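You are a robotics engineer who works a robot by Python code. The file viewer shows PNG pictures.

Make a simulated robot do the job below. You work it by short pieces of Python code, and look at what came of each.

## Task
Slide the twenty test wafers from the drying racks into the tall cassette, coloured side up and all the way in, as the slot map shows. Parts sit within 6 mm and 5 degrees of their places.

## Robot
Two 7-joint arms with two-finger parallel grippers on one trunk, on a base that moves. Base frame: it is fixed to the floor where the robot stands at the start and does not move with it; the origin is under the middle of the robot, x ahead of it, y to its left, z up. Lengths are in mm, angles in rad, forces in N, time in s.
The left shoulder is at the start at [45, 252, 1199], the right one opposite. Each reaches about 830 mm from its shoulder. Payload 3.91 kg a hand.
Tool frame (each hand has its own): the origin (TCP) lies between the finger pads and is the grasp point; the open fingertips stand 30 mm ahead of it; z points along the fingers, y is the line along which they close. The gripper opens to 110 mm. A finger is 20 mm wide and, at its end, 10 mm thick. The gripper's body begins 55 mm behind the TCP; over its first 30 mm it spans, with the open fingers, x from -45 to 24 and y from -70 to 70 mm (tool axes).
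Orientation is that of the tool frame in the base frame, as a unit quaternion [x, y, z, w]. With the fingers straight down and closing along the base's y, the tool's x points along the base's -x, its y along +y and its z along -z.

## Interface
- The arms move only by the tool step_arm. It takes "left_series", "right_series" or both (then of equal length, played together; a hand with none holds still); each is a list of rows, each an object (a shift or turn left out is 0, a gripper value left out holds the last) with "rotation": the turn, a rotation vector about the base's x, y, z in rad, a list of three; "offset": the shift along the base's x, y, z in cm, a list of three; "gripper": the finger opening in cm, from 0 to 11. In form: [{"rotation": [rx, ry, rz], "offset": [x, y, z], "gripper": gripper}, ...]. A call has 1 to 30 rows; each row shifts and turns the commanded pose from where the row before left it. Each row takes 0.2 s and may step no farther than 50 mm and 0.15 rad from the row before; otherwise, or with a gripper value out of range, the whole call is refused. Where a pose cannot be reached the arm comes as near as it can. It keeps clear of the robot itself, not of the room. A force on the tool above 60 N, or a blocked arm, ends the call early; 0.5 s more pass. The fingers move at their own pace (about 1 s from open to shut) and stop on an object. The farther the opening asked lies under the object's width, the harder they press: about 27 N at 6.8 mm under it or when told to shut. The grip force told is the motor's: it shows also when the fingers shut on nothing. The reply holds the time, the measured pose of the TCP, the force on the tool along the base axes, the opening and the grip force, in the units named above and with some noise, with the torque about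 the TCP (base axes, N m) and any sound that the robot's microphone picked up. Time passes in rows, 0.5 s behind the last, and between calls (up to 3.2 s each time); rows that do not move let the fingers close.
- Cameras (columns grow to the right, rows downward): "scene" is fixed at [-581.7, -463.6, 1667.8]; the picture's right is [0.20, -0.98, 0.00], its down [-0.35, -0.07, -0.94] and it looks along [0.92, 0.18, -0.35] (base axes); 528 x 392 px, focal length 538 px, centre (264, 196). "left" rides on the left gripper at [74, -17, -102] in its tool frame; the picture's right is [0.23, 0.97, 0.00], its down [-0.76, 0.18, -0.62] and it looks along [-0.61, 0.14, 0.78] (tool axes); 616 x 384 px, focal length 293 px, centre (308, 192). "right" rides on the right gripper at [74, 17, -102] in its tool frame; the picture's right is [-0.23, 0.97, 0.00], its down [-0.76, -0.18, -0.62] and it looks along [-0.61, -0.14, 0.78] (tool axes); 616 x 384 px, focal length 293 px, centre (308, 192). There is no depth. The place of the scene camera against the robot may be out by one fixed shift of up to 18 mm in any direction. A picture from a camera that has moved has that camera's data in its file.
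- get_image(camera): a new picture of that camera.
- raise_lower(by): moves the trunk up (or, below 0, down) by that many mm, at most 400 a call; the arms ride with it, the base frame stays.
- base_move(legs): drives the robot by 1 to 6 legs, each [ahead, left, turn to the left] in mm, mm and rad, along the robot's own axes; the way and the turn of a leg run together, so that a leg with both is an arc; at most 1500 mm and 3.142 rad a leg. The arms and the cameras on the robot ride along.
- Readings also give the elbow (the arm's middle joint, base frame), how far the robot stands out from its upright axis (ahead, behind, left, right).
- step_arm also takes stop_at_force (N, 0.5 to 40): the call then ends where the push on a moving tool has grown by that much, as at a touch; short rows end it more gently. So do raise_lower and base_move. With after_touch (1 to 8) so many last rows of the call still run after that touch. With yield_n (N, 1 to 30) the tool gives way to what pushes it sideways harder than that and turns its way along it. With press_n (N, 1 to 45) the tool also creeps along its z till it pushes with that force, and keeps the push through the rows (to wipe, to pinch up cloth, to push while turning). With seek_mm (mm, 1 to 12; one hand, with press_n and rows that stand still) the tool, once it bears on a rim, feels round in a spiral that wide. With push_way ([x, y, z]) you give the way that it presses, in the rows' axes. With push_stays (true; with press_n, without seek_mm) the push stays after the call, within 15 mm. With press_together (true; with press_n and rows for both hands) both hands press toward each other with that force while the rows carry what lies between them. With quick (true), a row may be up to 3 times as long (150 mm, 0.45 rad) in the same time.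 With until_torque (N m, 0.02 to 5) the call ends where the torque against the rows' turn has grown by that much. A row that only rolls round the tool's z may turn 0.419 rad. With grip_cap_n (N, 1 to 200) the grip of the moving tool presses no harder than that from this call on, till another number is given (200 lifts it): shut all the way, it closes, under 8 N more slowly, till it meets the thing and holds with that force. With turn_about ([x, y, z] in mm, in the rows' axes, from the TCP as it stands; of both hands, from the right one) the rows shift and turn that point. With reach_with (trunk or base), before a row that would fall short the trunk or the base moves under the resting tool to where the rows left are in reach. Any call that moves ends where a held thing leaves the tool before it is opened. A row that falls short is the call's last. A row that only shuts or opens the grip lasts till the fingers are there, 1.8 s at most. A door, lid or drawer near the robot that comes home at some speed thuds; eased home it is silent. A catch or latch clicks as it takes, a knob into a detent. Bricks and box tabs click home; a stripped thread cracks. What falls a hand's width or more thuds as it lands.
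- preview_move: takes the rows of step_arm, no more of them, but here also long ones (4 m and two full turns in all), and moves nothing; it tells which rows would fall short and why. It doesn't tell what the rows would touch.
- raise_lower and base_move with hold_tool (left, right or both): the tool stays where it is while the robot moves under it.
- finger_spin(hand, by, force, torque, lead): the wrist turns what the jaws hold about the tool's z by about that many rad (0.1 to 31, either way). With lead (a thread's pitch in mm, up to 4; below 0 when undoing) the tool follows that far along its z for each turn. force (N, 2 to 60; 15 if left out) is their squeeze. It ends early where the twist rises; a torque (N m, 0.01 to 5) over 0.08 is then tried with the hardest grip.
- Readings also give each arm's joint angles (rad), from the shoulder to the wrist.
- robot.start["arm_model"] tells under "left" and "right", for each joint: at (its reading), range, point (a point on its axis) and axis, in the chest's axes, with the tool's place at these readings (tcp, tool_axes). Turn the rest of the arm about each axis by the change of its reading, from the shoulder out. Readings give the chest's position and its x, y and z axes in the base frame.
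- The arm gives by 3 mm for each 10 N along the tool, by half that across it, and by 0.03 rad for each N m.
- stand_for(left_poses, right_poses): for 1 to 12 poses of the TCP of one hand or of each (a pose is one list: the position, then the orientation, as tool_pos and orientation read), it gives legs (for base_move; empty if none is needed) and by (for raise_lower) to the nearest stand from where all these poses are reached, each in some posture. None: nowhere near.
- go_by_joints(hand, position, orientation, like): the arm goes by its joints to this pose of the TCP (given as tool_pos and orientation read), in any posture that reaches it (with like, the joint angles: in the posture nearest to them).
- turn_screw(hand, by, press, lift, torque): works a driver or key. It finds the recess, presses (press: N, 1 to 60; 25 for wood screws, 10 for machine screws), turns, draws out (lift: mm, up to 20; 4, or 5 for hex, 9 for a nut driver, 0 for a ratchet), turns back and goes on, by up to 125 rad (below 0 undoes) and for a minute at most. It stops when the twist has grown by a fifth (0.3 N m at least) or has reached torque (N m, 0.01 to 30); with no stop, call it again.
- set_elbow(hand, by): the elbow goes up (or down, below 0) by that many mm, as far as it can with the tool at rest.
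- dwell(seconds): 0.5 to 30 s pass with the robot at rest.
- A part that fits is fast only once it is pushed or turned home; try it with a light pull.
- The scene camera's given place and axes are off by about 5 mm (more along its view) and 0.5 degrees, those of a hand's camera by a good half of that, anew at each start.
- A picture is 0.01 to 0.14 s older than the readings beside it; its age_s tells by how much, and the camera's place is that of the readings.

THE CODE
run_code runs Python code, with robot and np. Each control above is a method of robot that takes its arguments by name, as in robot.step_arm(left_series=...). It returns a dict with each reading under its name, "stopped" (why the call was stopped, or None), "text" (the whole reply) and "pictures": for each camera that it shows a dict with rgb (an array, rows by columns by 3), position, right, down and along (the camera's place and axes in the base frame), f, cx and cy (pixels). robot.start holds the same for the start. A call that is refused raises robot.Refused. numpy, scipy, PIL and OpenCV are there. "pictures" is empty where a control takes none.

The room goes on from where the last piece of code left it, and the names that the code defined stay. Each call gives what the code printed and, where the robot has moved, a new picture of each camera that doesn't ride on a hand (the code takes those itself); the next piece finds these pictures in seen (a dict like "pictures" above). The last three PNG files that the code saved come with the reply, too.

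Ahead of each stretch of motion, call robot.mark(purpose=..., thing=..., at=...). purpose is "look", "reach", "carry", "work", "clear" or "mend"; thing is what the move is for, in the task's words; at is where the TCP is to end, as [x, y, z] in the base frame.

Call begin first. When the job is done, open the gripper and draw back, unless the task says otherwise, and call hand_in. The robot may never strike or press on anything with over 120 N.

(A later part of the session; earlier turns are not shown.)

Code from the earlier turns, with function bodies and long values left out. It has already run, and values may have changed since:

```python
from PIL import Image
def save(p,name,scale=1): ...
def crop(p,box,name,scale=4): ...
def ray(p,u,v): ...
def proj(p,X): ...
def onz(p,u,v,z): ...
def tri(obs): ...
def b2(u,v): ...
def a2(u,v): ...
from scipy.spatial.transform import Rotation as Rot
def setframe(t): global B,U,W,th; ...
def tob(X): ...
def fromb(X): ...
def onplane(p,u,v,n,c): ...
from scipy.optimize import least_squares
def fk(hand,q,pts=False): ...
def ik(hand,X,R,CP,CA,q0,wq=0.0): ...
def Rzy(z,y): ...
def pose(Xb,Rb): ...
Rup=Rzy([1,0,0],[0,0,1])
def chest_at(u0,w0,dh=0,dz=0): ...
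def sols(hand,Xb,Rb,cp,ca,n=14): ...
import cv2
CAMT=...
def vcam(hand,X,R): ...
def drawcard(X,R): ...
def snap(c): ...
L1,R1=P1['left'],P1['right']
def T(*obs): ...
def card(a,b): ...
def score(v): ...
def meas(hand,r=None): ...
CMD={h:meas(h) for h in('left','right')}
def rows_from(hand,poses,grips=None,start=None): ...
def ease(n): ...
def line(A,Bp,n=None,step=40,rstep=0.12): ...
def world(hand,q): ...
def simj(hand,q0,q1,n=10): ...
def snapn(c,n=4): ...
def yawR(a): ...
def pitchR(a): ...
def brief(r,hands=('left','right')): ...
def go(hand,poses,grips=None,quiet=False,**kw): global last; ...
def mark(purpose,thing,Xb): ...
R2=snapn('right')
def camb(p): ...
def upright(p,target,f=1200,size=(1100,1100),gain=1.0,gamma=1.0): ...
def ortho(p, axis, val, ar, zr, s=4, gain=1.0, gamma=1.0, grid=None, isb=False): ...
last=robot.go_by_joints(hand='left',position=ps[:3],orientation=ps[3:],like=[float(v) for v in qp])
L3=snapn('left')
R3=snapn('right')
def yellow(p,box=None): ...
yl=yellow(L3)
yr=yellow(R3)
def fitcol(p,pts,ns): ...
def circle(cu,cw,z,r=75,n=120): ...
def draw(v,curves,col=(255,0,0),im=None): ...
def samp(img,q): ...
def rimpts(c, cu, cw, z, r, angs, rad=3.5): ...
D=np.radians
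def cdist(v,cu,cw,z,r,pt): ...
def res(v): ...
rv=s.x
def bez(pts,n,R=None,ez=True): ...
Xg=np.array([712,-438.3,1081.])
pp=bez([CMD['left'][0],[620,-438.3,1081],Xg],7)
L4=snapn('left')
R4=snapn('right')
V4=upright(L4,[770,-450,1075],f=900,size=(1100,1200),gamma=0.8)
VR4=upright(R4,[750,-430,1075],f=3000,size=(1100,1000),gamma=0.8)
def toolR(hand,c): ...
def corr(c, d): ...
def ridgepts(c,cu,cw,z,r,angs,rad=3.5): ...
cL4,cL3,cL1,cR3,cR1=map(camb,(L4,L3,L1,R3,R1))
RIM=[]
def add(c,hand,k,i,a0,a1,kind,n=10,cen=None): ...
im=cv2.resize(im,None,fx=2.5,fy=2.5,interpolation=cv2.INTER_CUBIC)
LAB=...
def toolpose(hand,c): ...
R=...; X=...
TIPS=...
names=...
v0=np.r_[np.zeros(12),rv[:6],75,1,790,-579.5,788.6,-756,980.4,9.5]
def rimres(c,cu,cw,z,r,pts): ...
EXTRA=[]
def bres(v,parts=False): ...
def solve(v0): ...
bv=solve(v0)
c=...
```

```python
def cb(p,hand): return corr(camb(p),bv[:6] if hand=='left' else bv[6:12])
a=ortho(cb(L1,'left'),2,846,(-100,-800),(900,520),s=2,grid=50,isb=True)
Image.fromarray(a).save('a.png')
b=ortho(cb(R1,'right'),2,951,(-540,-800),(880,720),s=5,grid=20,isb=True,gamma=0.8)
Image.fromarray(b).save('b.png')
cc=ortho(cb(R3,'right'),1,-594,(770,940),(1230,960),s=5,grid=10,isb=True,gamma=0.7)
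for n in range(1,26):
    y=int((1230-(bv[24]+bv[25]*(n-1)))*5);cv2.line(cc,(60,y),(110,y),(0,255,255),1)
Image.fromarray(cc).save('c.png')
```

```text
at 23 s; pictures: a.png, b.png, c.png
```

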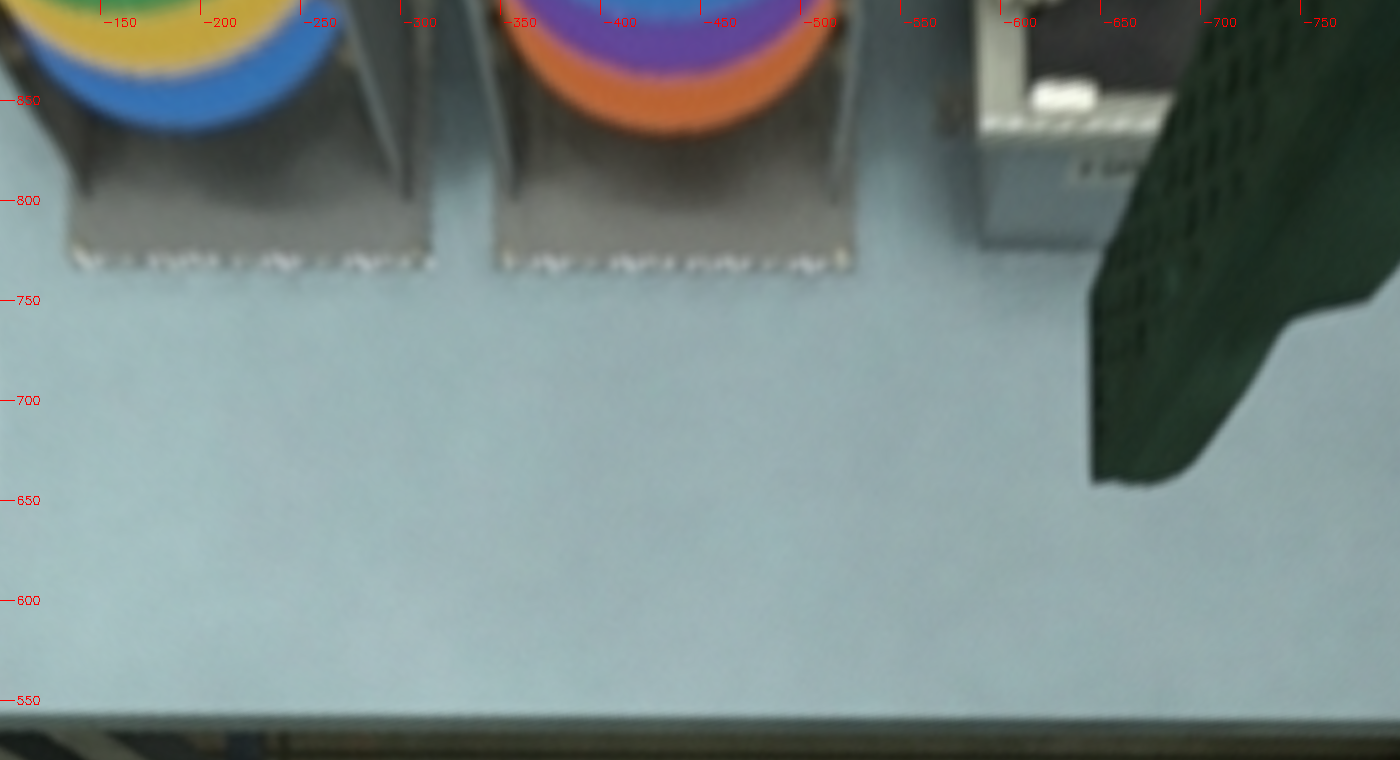

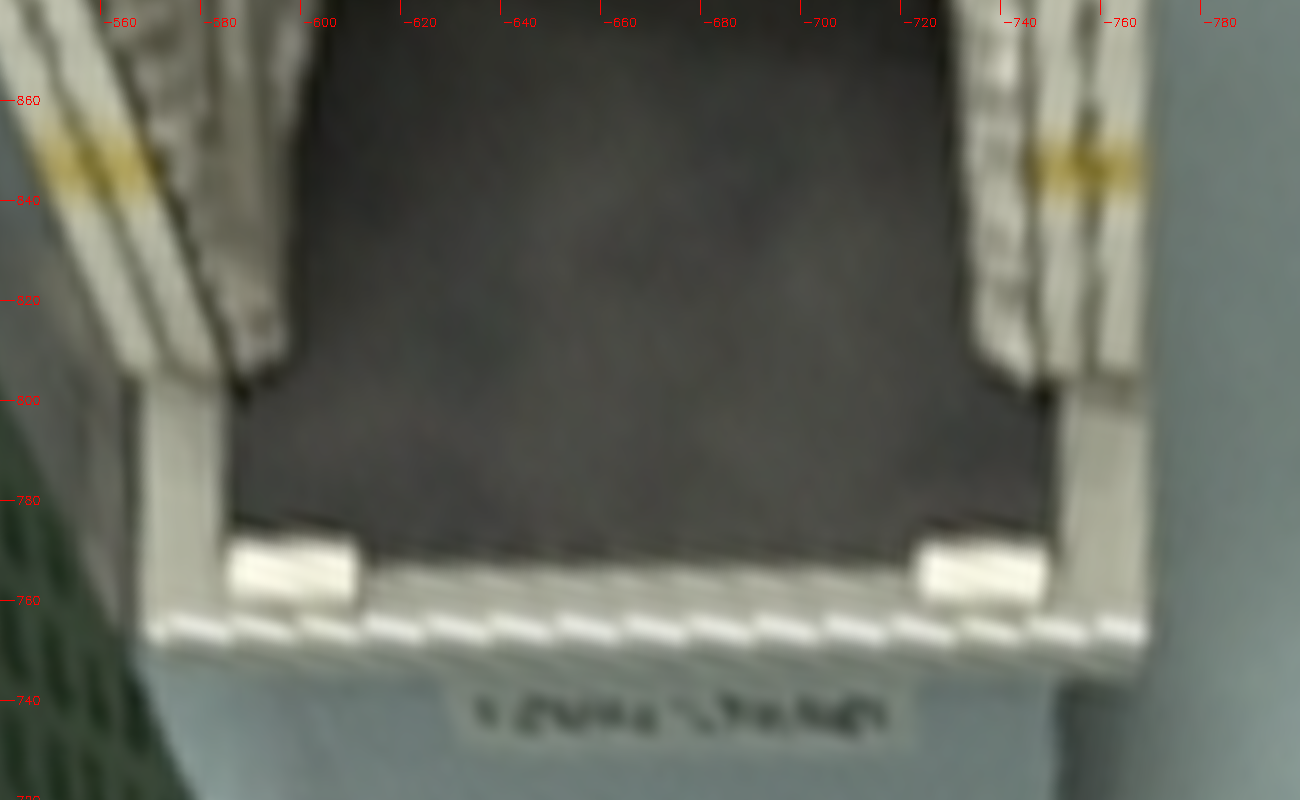

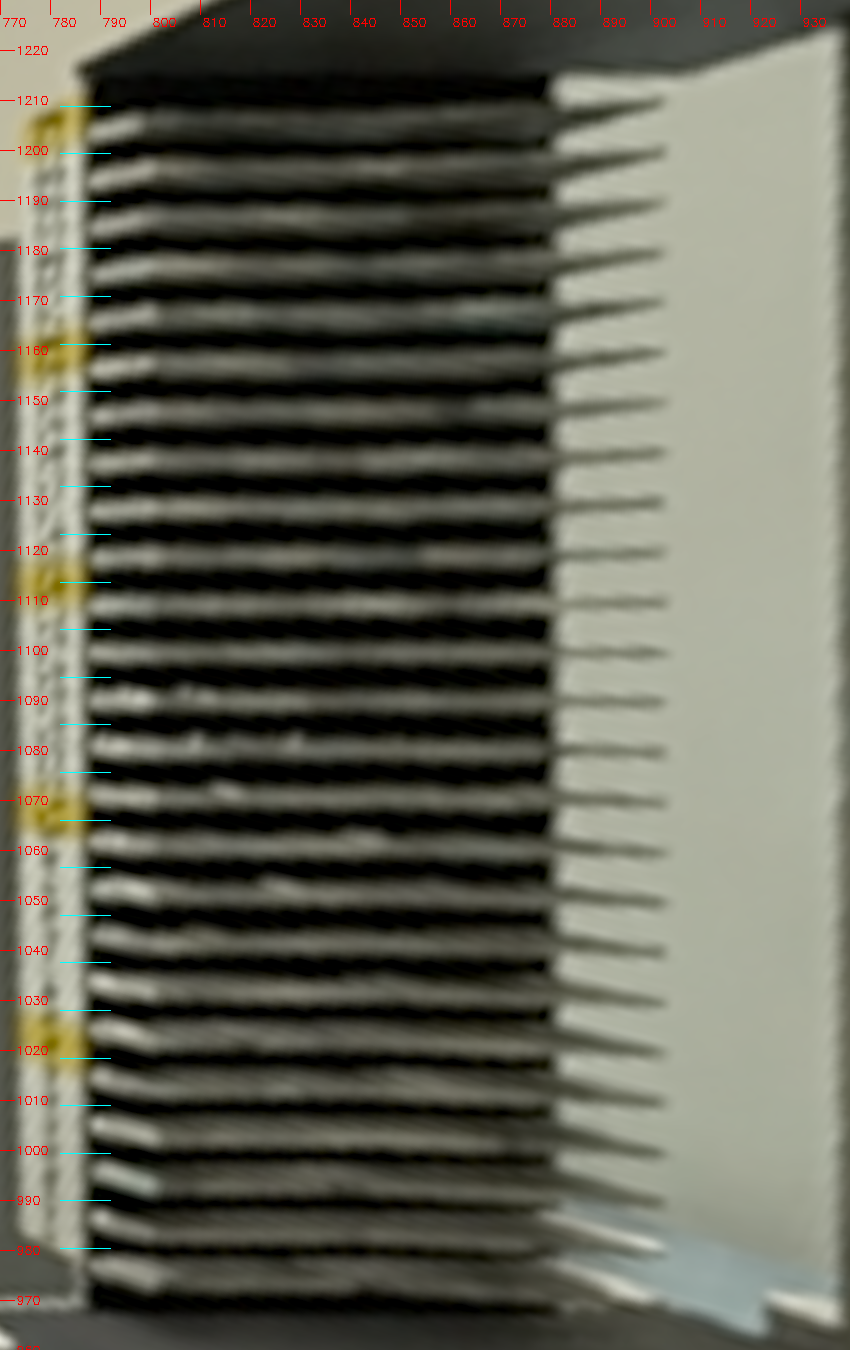

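```python
LOG=[]
def logpose(tag):
    p=snap('left');X,R=toolpose('left',camb(p));Xr,Rr=meas('left');Xc,Rc=CMD['left']
    e=dict(tag=tag,cmd=Xc.copy(),dcam=X-Xc,rcam=1000*Rot.from_matrix(R@Rc.T).as_rotvec(),dread=Xr-Xc,rread=1000*Rot.from_matrix(Rr@Rc.T).as_rotvec(),pic=p)
    LOG.append(e);print(tag,'cam',e['dcam'].round(1),e['rcam'].round(1),'read',e['dread'].round(1),e['rread'].round(1));return p
Xg=np.array([753.7,-439.3,1081.])
mark('reach','purple wafer for slot 25',Xg)
pp=line(CMD['left'],(Xg,Rup),n=4)
go('left',pp+[pp[-1]]*2,[12]*4+[12,0])
L5=logpose('grip');R5=snapn('right')
save(L5,'left.png',2)
VR5=upright(R5,[750,-430,1075],f=3000,size=(1100,700),gamma=0.8);Image.fromarray(VR5['rgb']).save('b.png')
print(last['text'])
```

```text
t=24.5 stopped=None
 left X=[ 753.2 -439.3 1079.7] dX=[-0.5 -0.  -1.3] dR(mrad)=[1.2 0.8 5.5] F=[ 0.  -0.7  0.8] w=0.0 gf=25.5 q=[ 1.75  0.62 -1.71  1.71 -0.27 -1.12  0.24] elb=[ 402. -183. 1150.]
 EXTRA: left joints allow a turn about the tool's z of: [3.84, -4.538]
grip cam [ 0.1  0.1 -0.8] [ 1.  -2.4  2.6] read [-0.5 -0.  -1.3] [1.2 0.8 5.5]
clock: 24.5
left_tool_pos: [868.0, -82.9, 1079.7]
left_orientation: [0.38, 0.597, 0.597, 0.379]
left_force: [0.3, -0.6, 0.8]
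left_mean force: [0.11, 0.24, 0.28]
left_moment: [0.03, -0.04, -0.01]
left_gripper_width: 0.0
left_grip_force: 25.5
left_joint angles: [1.749, 0.62, -1.71, 1.712, -0.274, -1.122, 0.236]
left_elbow: [441.7, 2.3, 1150.5]
right_tool_pos: [884.5, -505.6, 1105.5]
right_orientation: [0.715, -0.206, 0.185, -0.643]
right_force: [-0.6, 0.4, -0.4]
right_mean force: [0.05, -0.15, 0.07]
right_moment: [0.01, 0.0, 0.0]
right_gripper_width: 110.0
right_grip_force: 0.2
right_joint angles: [0.888, 1.185, -0.675, 2.286, -2.843, 0.431, 2.525]
right_elbow: [694.8, -958.7, 1090.0]
left joints allow a turn about the tool's z of: [3.84, -4.538]
trunk travel left (down, up): [-456.0, 59.0]
robot x, y, heading: [333.3, -521.9, 0.446]
stands out: [705.0, 280.0, 490.0, 630.0]
chest position: [351.6, -509.8, 1206.5]
chest axes: [[0.85, 0.4071, -0.3344], [-0.432, 0.9019, 0.0], [0.3016, 0.1444, 0.9424]]
at 25 s; pictures: scene, left.png, b.png
```

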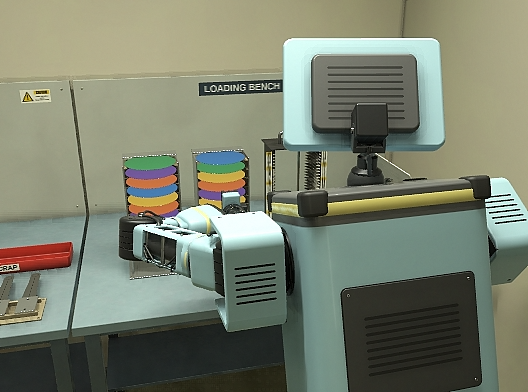

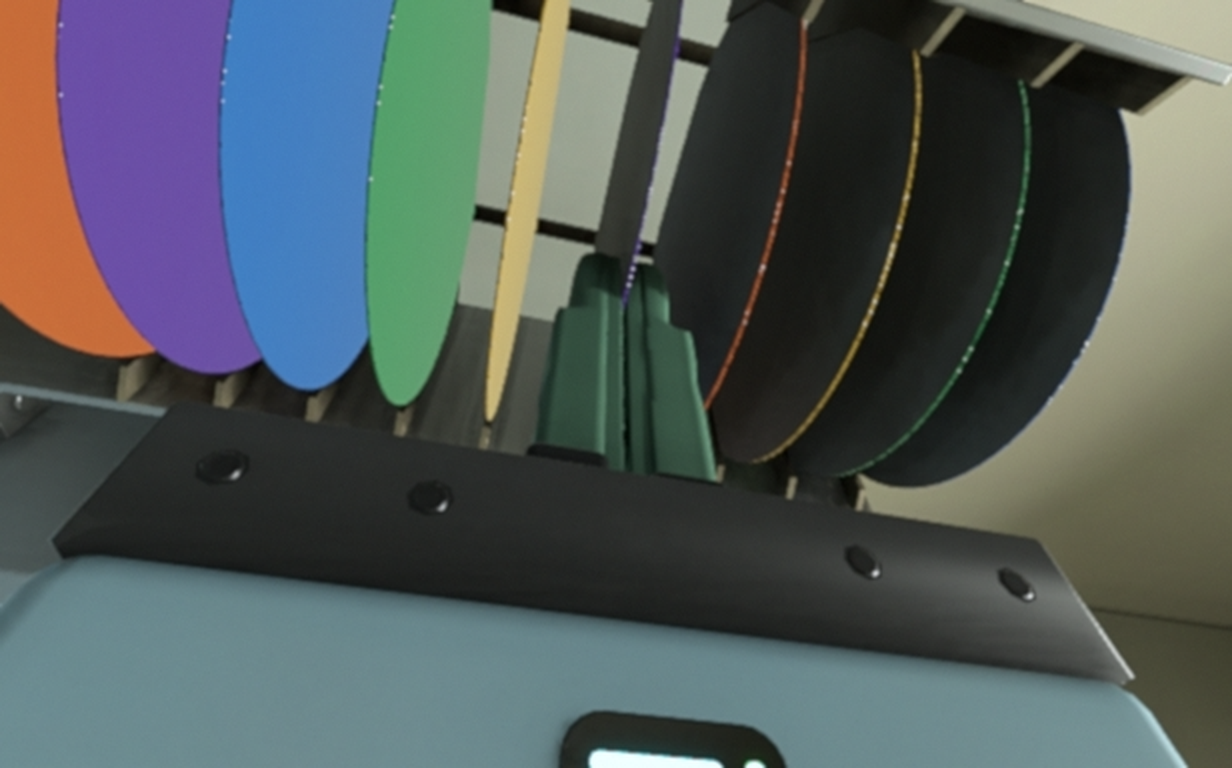

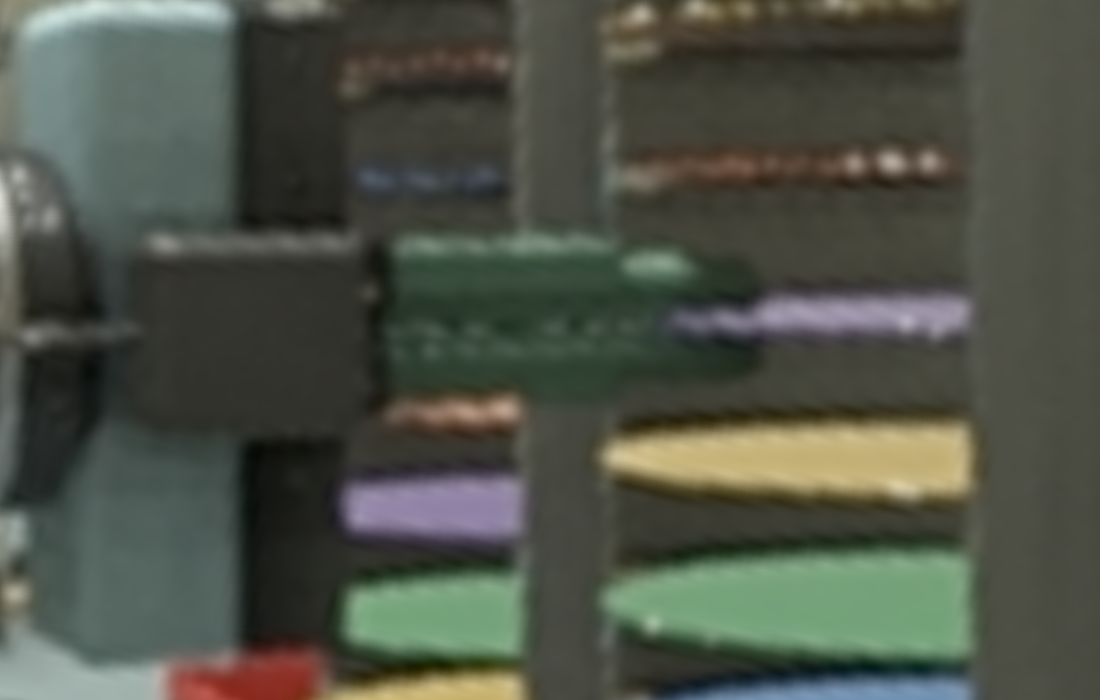

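```python
def bezpts(pts,n=60):
    pts=np.array(pts,float);out=[]
    for t in np.linspace(0,1,n):
        p=pts.copy()
        while len(p)>1:p=p[:-1]*(1-t)+p[1:]*t
        out.append(p[0])
    return np.array(out)
def timed(segs,acc=10.,v0=4.,v1=4.):
    # segs: list of (points, top speed in mm per row); gives the rows' end points
    C=np.vstack([s for s,v in segs]);vm=np.concatenate([np.full(len(s),float(v)) for s,v in segs])
    ds=np.linalg.norm(np.diff(C,axis=0),axis=1);keep=np.r_[True,ds>1e-6];C=C[keep];vm=vm[keep];ds=np.linalg.norm(np.diff(C,axis=0),axis=1)
    v=vm.copy();v[0]=min(v[0],v0);v[-1]=min(v[-1],v1)
    for i in range(1,len(v)): v[i]=min(v[i],np.sqrt(v[i-1]**2+2*acc*ds[i-1]))
    for i in range(len(v)-2,-1,-1): v[i]=min(v[i],np.sqrt(v[i+1]**2+2*acc*ds[i]))
    t=np.r_[0,np.cumsum(2*ds/(v[1:]+v[:-1]))];n=int(np.ceil(t[-1]))
    return [np.array([np.interp(x,t,C[:,k]) for k in range(3)]) for x in np.arange(1,n+1)*t[-1]/n]
RW={1:-227.9,2:-439.0};RU=838.8;RZ=lambda i:941.1+28.03*i
CW=-668.6;SZ=lambda n:980.3+9.52*(n-1)
AHEAD=85.
def carry_path(G,n,uend=600.):
    G=np.array(G,float);z=G[2]+4;zs=SZ(n)
    s1=bezpts([G,G+[0,0,4],[G[0]-6,G[1],z],[G[0]-25,G[1],z]],15)
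    s2=bezpts([s1[-1],[640,G[1],z]],20)
    s3=bezpts([s2[-1],[575,G[1],z],[575,G[1],z],[572,CW,zs],[575,CW,zs],[uend,CW,zs]],80)
    return timed([(s1,15),(s2,28),(s3,46)])
def clear(path,G,n):
    # least gap (mm) from the held wafer to the stacks, the rack walls and the cassette
    out=[]
    for X in path:
        c=X[:2]+[AHEAD,0];g=[]
        for k in(1,2):
            d=np.linalg.norm(c-[RU,RW[k]])-150
            if abs(G[1]-RW[k])<20: d=max(d,24-abs(X[2]-G[2]))
            g.append(d)
            for sw in(-78,78): g.append(np.linalg.norm(c-[max(798,c[0]),RW[k]+sw])-75)
        g.append(max(np.linalg.norm(c-[838,CW])-150,0) if abs(X[2]-SZ(n))>1 else 99)
        out.append(min(g))
    return np.array(out)
G=CMD['left'][0];path=carry_path(G,25)
for X,g in zip(path,clear(path,G,25)): print(X.round(1),round(g,1))
print(robot.preview_move(left_series=rows_from('left',[(X,Rup) for X in path]))['text'])
```

```text
[ 746.7 -439.3 1084.7] 2.7
[ 732.2 -439.3 1085. ] 2.7
[ 714.9 -439.3 1085. ] 2.7
[ 689.2 -439.3 1085. ] 6.3
[ 661.9 -439.3 1085. ] 18.0
[ 634.4 -439.3 1085. ] 20.0
[ 602.3 -446.5 1088.9] 16.1
[ 584.7 -480.2 1107.1] 24.0
[ 578.9 -519.3 1128.2] 42.4
[ 576.7 -558.7 1149.4] 57.7
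[ 576.6 -597.7 1170.5] 40.1
[ 578.4 -630.4 1188.1] 28.8
[ 582.3 -654.4 1201.1] 21.2
[ 591.5 -667.6 1208.2] 99.0
[ 600.  -668.6 1208.8] 99.0
every row is in reach
at 25 s; pictures: scene
```

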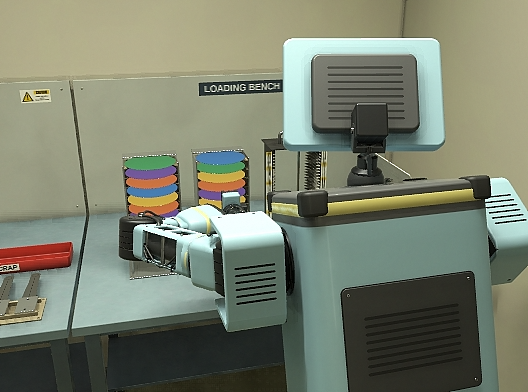

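```python
path=carry_path(G,25,615.)
mark('carry','purple wafer to slot 25',path[-1])
go('left',[(X,Rup) for X in path])
L6=logpose('mouth');L6=snapn('left');R6=snapn('right')
save(L6,'left.png',2)
def upc(c,target,f,size,gamma=0.75,gain=1.0):
    p=dict(c);p.update({k:fromb(c[k]) for k in('position','right','down','along')});return upright(p,target,f,size,gain,gamma)
X,R=toolpose('left',camb(L6));WC=X+R@np.array([0,0,AHEAD])
V6=upc(cb(L6,'left'),[780,-700,1170],1200,(1300,900));Image.fromarray(draw(V6,[circle(*WC)])).save('a.png')
VR6=upc(cb(R6,'right'),[730,-660,1170],1500,(1300,900));Image.fromarray(draw(VR6,[circle(*WC)])).save('b.png')
print(WC)
```

```text
t=28.0 stopped=None
 left X=[ 613.  -668.7 1211. ] dX=[-2.  -0.1  2.2] dR(mrad)=[0.4 2.  4.7] F=[ 0.3  0.3 -1.2] w=0.0 gf=25.6 q=[ 1.88  0.06 -1.5   1.85 -0.03 -1.78 -0.08] elb=[ 456. -363. 1186.]
 EXTRA: left joints allow a turn about the tool's z of: [2.967, -2.967]
mouth cam [-0.6  0.   2.7] [0.1 0.6 3.3] read [-2.  -0.1  2.2] [0.4 2.  4.7]
[ 699.41 -668.3  1211.38]
at 28 s; pictures: scene, left.png, a.png, b.png
```

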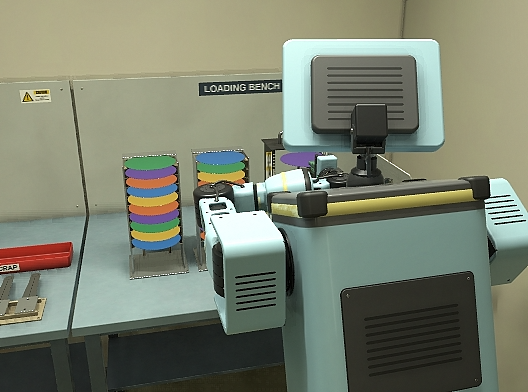

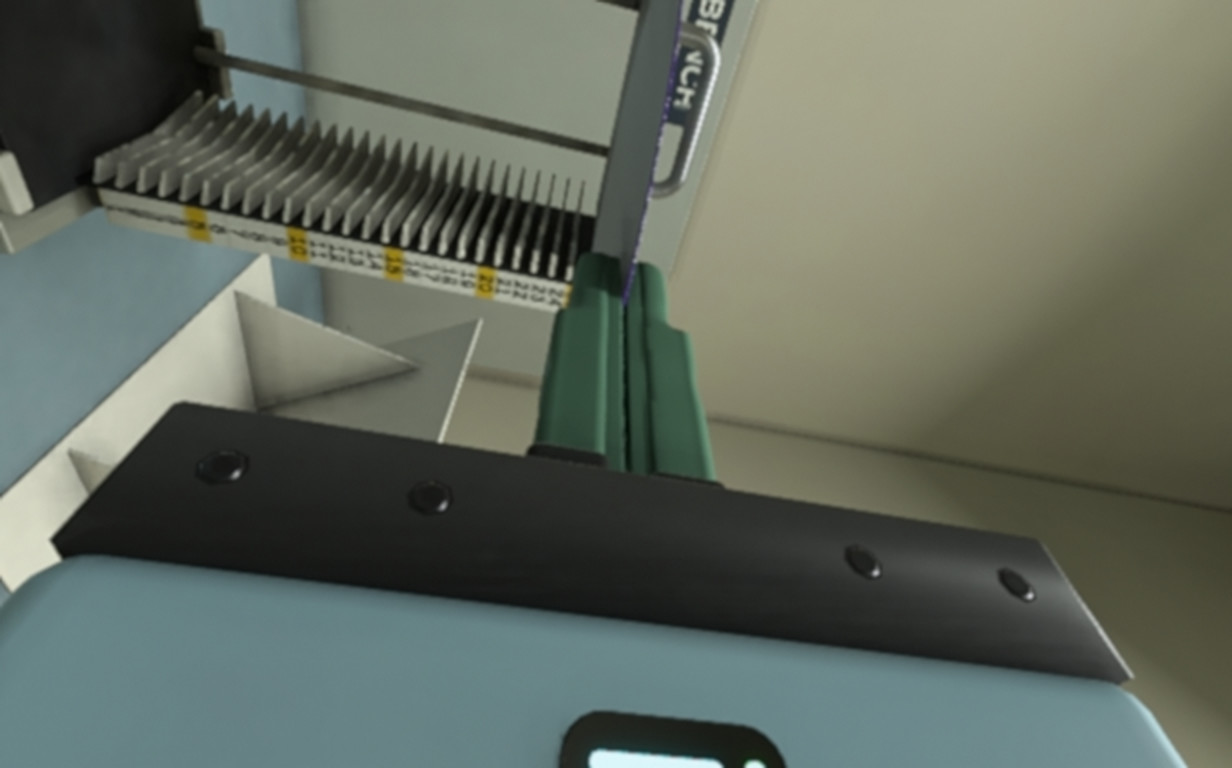

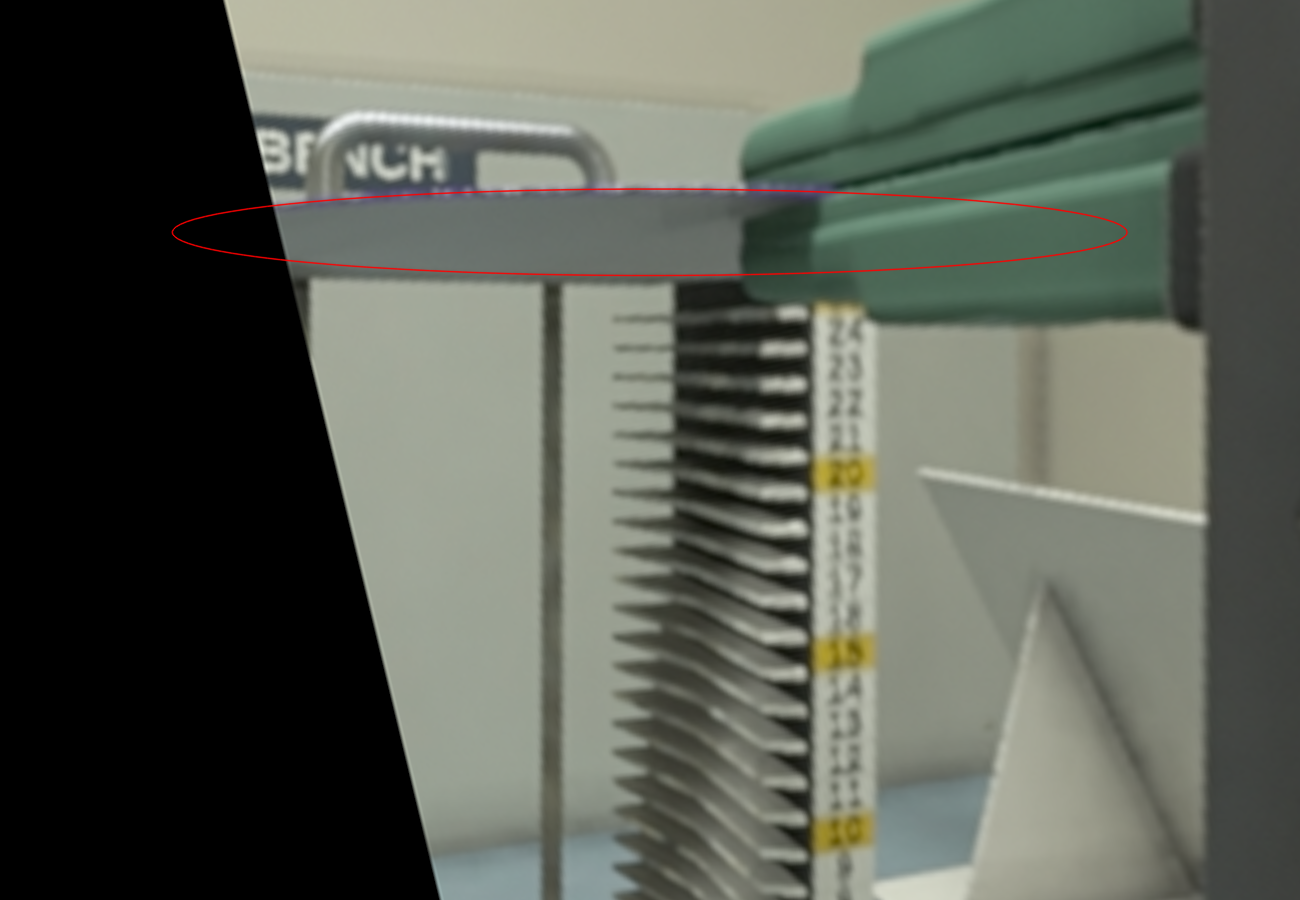

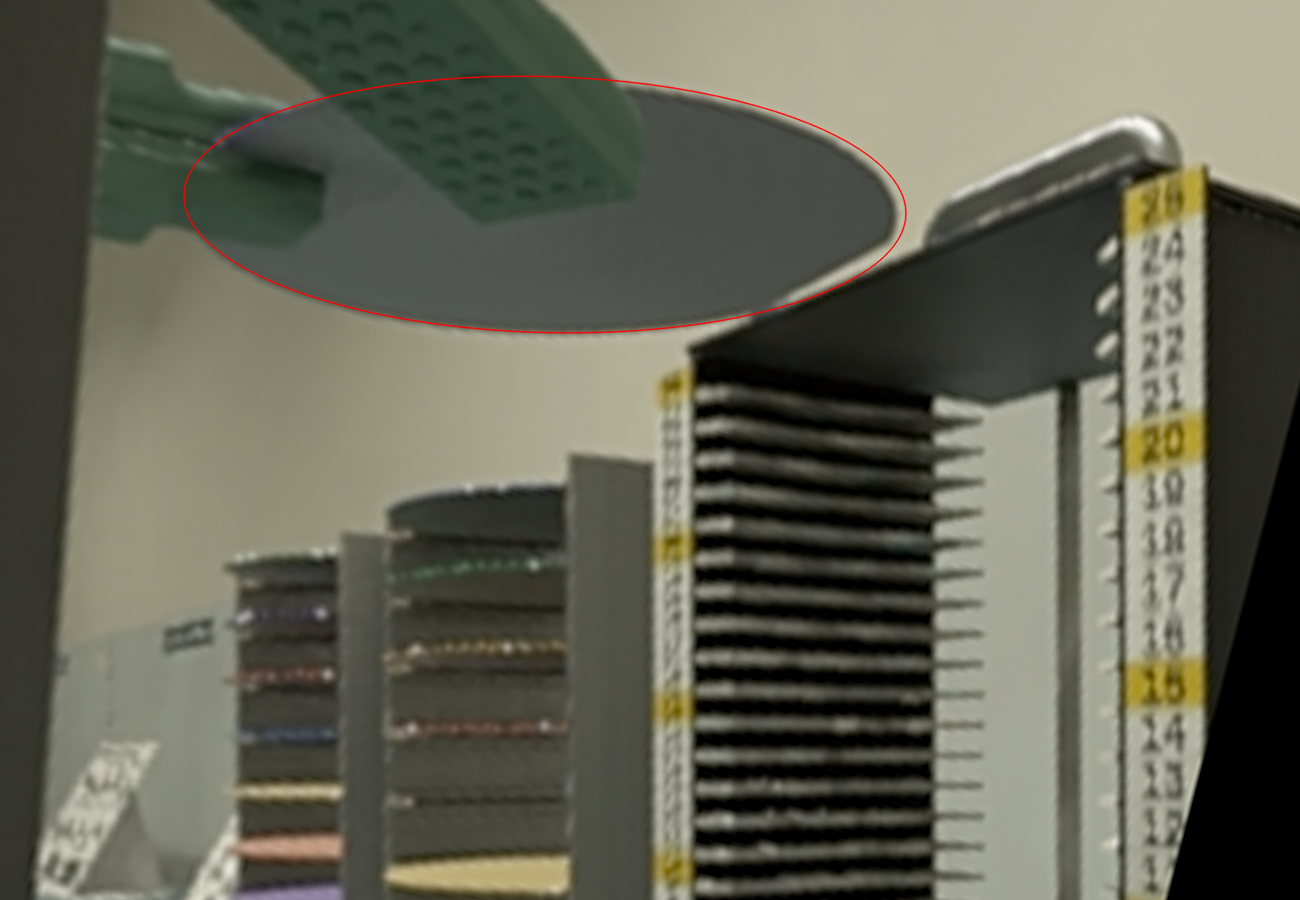

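```python
y6=yellow(L6);print(y6);yr6=yellow(R6);print(yr6)
cL6=camb(L6);cR6=camb(R6)
def matchlab(c,hand,ys,skip=()):
    out=[]
    for s in(0,1):
        for n in(5,10,15,20,25):
            if (s,n) in skip: continue
            q=proj(corr(c,bv[:6] if hand=='left' else bv[6:12]),[bv[20+2*s],bv[21+2*s],bv[24]+bv[25]*(n-1)])
            if not(8<q[1]<380 and 8<q[0]<608) or len(ys)==0: continue
            d=np.linalg.norm(ys[:,:2]-q,axis=1)
            if d.min()<3: out.append((c,hand,s,n,ys[d.argmin(),:2]))
    return out
nl=matchlab(cL6,'left',y6,[(1,25)]);print([(a[2],a[3],(a[4]-proj(cb(L6,'left'),[bv[20+2*a[2]],bv[21+2*a[2]],SZ(a[3])])).round(2)) for a in nl])
LAB+=nl
cL5=camb(L5)
rv=np.r_[bv[12]-1.5,bv[13],bv[14]-1.5,bv[15],bv[16],bv[17],75]
for i in(1,2,3): add(cL5,'left',2,i,140,255,'edge',12)
for i,a1 in((6,190),(7,225),(8,235)): add(cL5,'left',2,i,140,a1,'ridge')
add(cL5,'left',2,9,150,250,'top')
bv=solve(bv)
cl=cb(L6,'left');cr=cb(R6,'right')
a=ortho(cl,0,792,(-690,-775),(1225,1080),s=9,grid=5,isb=True,gamma=0.8)
for n in range(12,26):
    y=int((1225-(bv[24]+bv[25]*(n-1)))*9);cv2.line(a,(480,y),(560,y),(0,255,255),1)
Image.fromarray(a).save('a.png')
b=ortho(cl,2,SZ(1)-4,(-620,-790),(960,750),s=5,grid=10,isb=True,gamma=0.7);Image.fromarray(b).save('b.png')
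# back posts
def trib(obs):
    X,e=tri(obs);return X,e
print(proj(V6,[900,-700,1150]))
```

```text
[[ 98.58 111.28 140.53]
 [148.8  121.43 130.75]
 [197.02 131.38 128.43]
 [242.83 140.7  120.42]]
[[316.22   4.53  85.59]
 [264.43  13.22 207.28]
 [214.64  27.81 198.09]
 [165.43  42.45 197.16]
 [360.69 101.71  51.19]
 [328.87 110.41  48.58]
 [297.32 118.87  46.6 ]
 [266.35 127.15  44.93]
 [235.61 134.86  35.79]
 [373.16 178.69 108.16]]
[(1, 5, array([0.18, 0.48])), (1, 10, array([0.04, 0.51])), (1, 15, array([0.11, 0.78])), (1, 20, array([-0.15,  0.84]))]
Lp0=0.68(0.30) Lp1=0.23(0.34) Lp2=-1.11(0.46) Lr0=-3.34(1.08) Lr1=-2.99(1.05) Lr2=0.73(0.79) Rp0=-0.36(0.32) Rp1=0.64(0.42) Rp2=-0.98(0.50) Rr0=1.67(1.85) Rr1=-0.26(0.89) Rr2=2.75(1.73) u1=839.25(0.94) w1=-228.52(0.85) u2=838.63(0.72) w2=-438.95(0.40) z0=941.19(0.36) pitch=27.98(0.06) r=75.65(0.37) th=-0.11(0.49) lu=789.91(0.48) lw=-580.64(0.43) ru=788.05(0.42) rw=-757.44(0.33) z1=980.32(0.39) sp=9.51(0.02)
prior 14 0.94
rim 296 0.77
lab 32 0.6
tip 20 0.86
[518.8  481.78]
at 28 s; pictures: a.png, b.png
```

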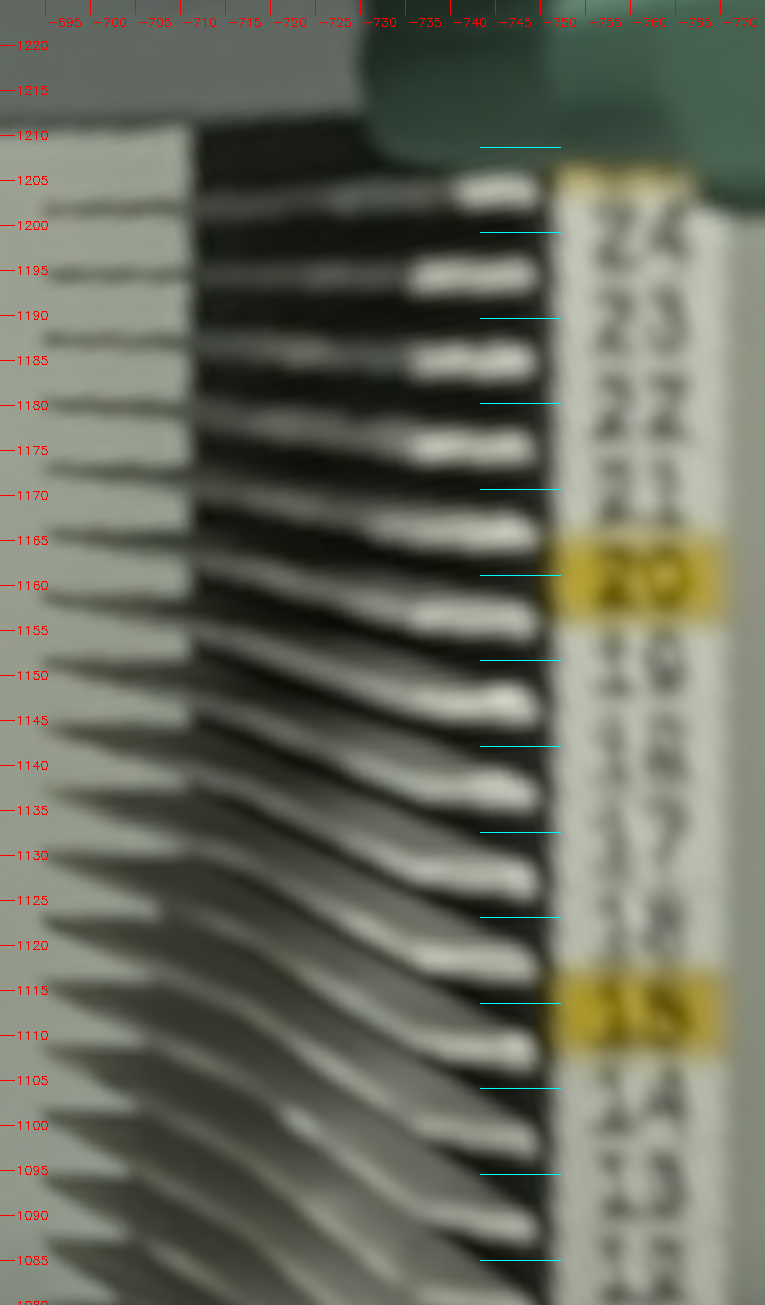

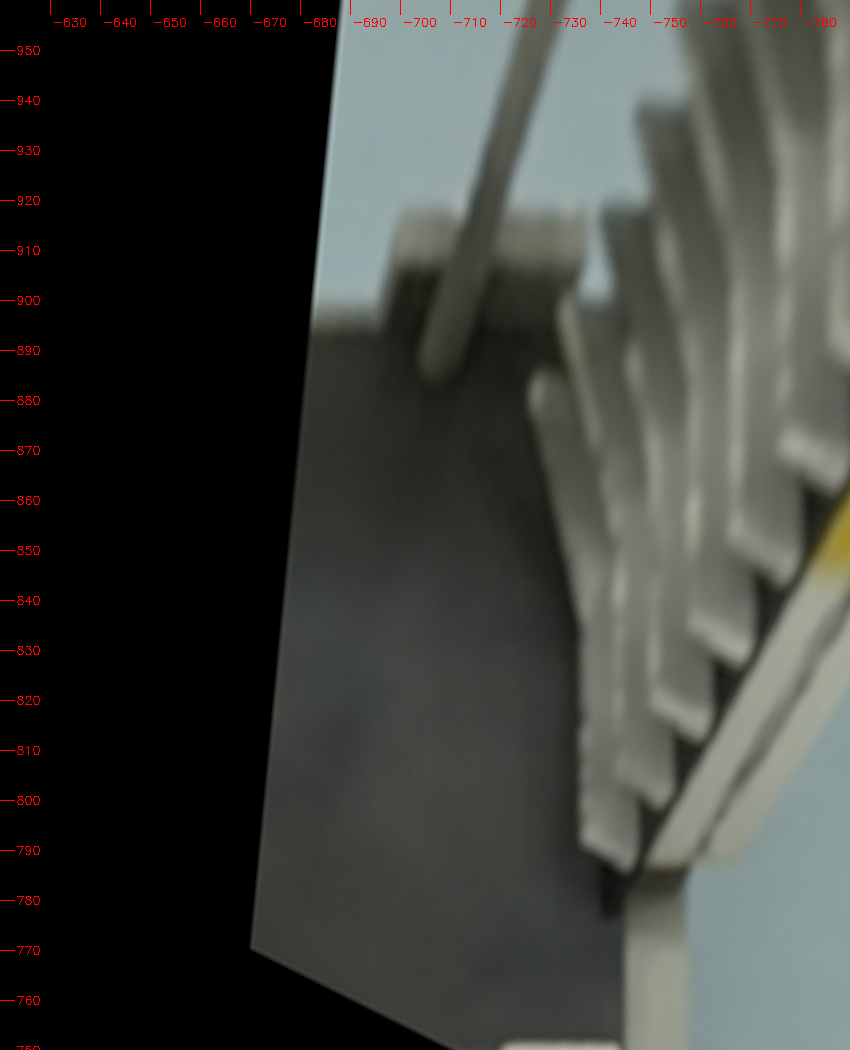

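```python
def postdir(c,target,f=2000):
    v=upc(c,target,f,(200,200),gamma=1.0);pr=v['rgb'][60:140].astype(float).mean((0,2));bg=np.median(pr)
    wgt=np.clip(bg-pr-0.3*(bg-pr[60:140].min()),0,None);k=60+pr[60:140].argmin();wgt*=abs(np.arange(200)-k)<28
    x=(wgt@(np.arange(200)+.5))/wgt.sum();o,d=ray(v,x,v['cy']);return o[:2],d[:2]/np.linalg.norm(d[:2]),(wgt>0.3*wgt.max()).sum()/f*np.linalg.norm(np.array(target)[:2]-o[:2])
def inter(a,b):
    t=np.linalg.solve(np.stack([a[1],-b[1]],1),b[0]-a[0]);return a[0]+a[1]*t[0]
ra=postdir(cb(L6,'left'),[905,-708,1120]);rb=postdir(cb(L3,'left'),[905,-708,1120]);print(inter(ra,rb),ra[2],rb[2])
la=postdir(cb(R6,'right'),[905,-630,1120]);print(la)
o,d=ray(V6,303,400);lb=(o[:2],d[:2]/np.linalg.norm(d[:2]));print(inter(la,lb))
# held wafer
def wrim(v,a,r=75):
    cu,cw,z,tu,tw=v;x=r*np.cos(a);y=r*np.sin(a);return np.stack([cu+x,cw+y,z+tu*x/1000+tw*y/1000],-1)
def wres(c,v,pts,dz):
    a=pts[:,0].copy();q=pts[:,1:3];f=lambda a:proj(c,wrim(v,a)+[0,0,dz])
    for it in range(3):
        p=f(a);t=(f(a+.005)-f(a-.005))/.01;a=a+np.clip(((q-p)*t).sum(1)/(t*t).sum(1),-.05,.05)
    t=t/np.linalg.norm(t,axis=1)[:,None];p=f(a);return (q-p)[:,0]*t[:,1]-(q-p)[:,1]*t[:,0]
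cl=cb(L6,'left');cr=cb(R6,'right')
pl_far=rimpts(cl,*WC,75,D(np.linspace(-65,-28,8)));pl_near=rimpts(cl,*WC,75,D(np.linspace(95,150,8)))
pr_far=rimpts(cr,*WC,75,D(np.linspace(45,140,12)));pr_near=rimpts(cr,*WC,75,D(np.linspace(-90,-28,9)))
f=lambda v:np.r_[wres(cl,v,pl_far,-.35),wres(cl,v,pl_near,.35),wres(cr,v,pr_far,-.35),wres(cr,v,pr_near,.35)]
s=least_squares(f,np.r_[WC,0,0],loss='soft_l1',f_scale=.4);print(WC,s.x,s.fun.round(1))
Image.fromarray(draw(upc(cr,[730,-660,1200],2000,(1300,500)),[wrim(s.x,np.linspace(0,6.3,100))])).save('b.png')
Image.fromarray(draw(upc(cl,[780,-700,1210],1800,(1300,400)),[wrim(s.x,np.linspace(0,6.3,100))])).save('a.png')
```

```text
[ 911.54 -715.2 ] 6.975598155530935 6.241010429489273
(array([ 543.68, -950.34]), array([0.75, 0.67]), np.float64(7.0017434811779395))
[ 902.68 -630.64]
[ 699.41 -668.3  1211.38] [ 697.58 -667.95 1210.94   -2.63    6.69] [-0.1  0.1  0.1  0.2 -1.4 -0.1 -0.1  0.1  0.1  0.1 -0.1  0.1  0.  -0.1  0.1 -0.1 -0.7  0.1  0.1 -0.1  0.1  0.  -0.1 -0.1 -0.  -0. ]
at 28 s; pictures: b.png, a.png
```

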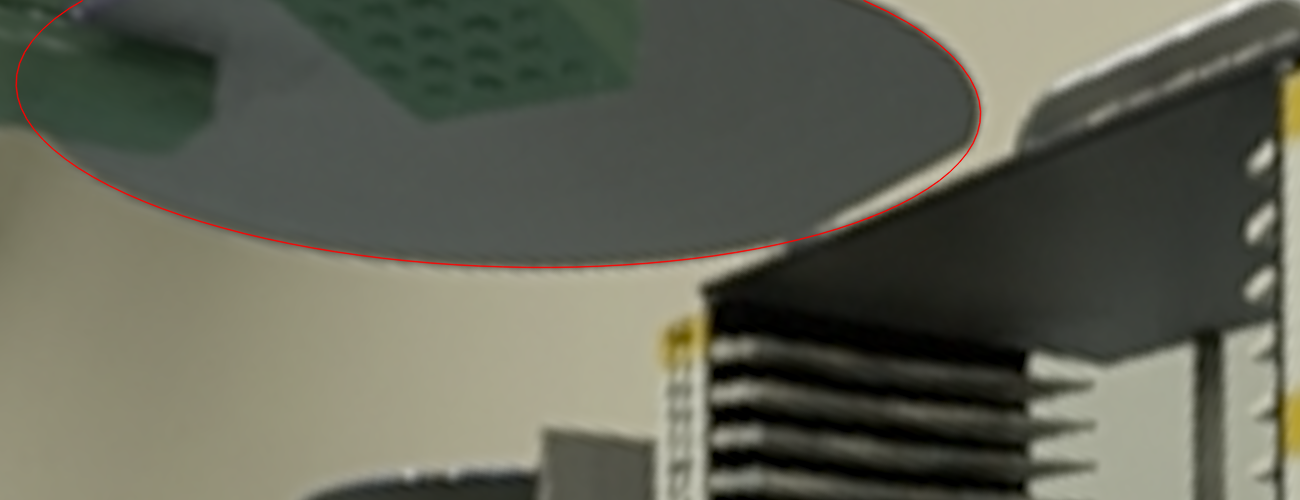

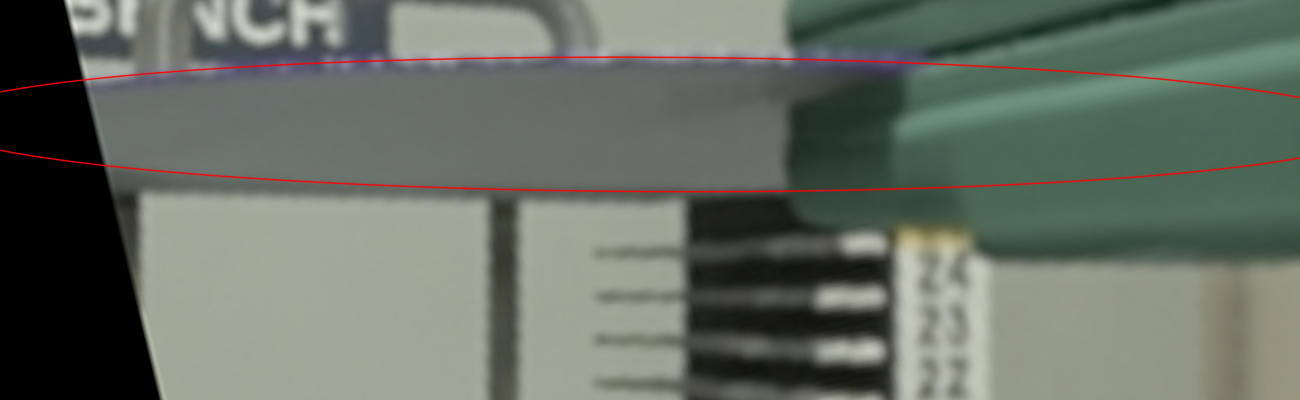

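```python
p=logpose('mouth2')
r=robot.preview_move(left_series=[{'offset':[0,0,0]}]);print(r.keys(),r['text'])
print(toolpose('right',camb(snap('right')))[0],toolpose('right',camb(R6))[0],toolpose('right',camb(R3))[0],toolpose('right',camb(R2))[0],toolpose('right',camb(R4))[0],toolpose('right',camb(R5))[0],CMD['right'][0])
```

```text
mouth2 cam [-0.6  0.   2.7] [0.1 0.6 3.3] read [-2.  -0.1  2.2] [0.4 2.  4.7]
dict_keys(['stopped', 'text', 'every row is in reach', 'pictures']) every row is in reach
[ 591.   -830.98 1106.06] [ 591.   -830.98 1106.06] [ 590.88 -831.03 1106.14] [ 591.76 -832.67 1105.43] [ 590.97 -831.08 1106.07] [ 590.83 -831.12 1106.07] [ 591.26 -829.72 1106.24]
at 28 s; pictures: scene
```

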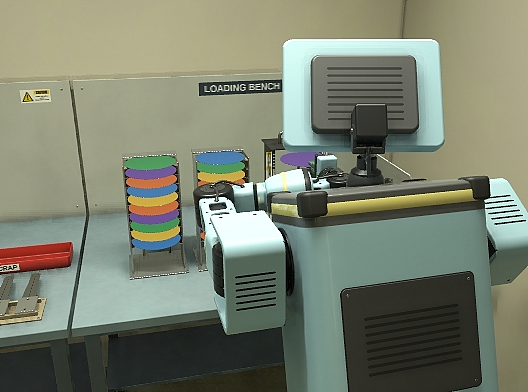

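```python
CW=-669.6;SZ=lambda n:980.3+9.515*(n-1)
X1=np.array([660,CW,SZ(25)-0.8])
path=timed([(bezpts([CMD['left'][0],[625,CW,X1[2]],X1]),16)])
mark('carry','purple wafer to slot 25',[735,CW,SZ(25)])
go('left',[(X,Rup) for X in path])
L7=logpose('entry');R7=snapn('right')
X,R=toolpose('left',camb(L7));WC=X+R@np.array([0,-0.4,83.5]);print(WC,SZ(25))
Image.fromarray(draw(upc(cb(R7,'right'),[760,-660,1185],2000,(1300,700)),[circle(*WC)])).save('b.png')
Image.fromarray(draw(upc(cb(L7,'left'),[780,-700,1195],1500,(1300,600)),[circle(*WC)])).save('a.png')
```

```text
t=29.2 stopped=None
 left X=[ 661.6 -669.1 1206.5] dX=[ 1.6  0.5 -1.4] dR(mrad)=[0.4 2.  4.7] F=[-0.2 -0.8 -0.4] w=0.0 gf=26.0 q=[ 1.88  0.06 -1.5   1.7  -0.03 -1.62 -0.07] elb=[ 458. -363. 1187.]
 EXTRA: left joints allow a turn about the tool's z of: [2.793, -2.967]
entry cam [ 1.5  0.9 -1.9] [0.2 0.7 4. ] read [ 1.6  0.5 -1.4] [0.4 2.  4.7]
[ 745.04 -668.35 1205.46] 1208.6599999999999
at 29 s; pictures: scene, b.png, a.png
```

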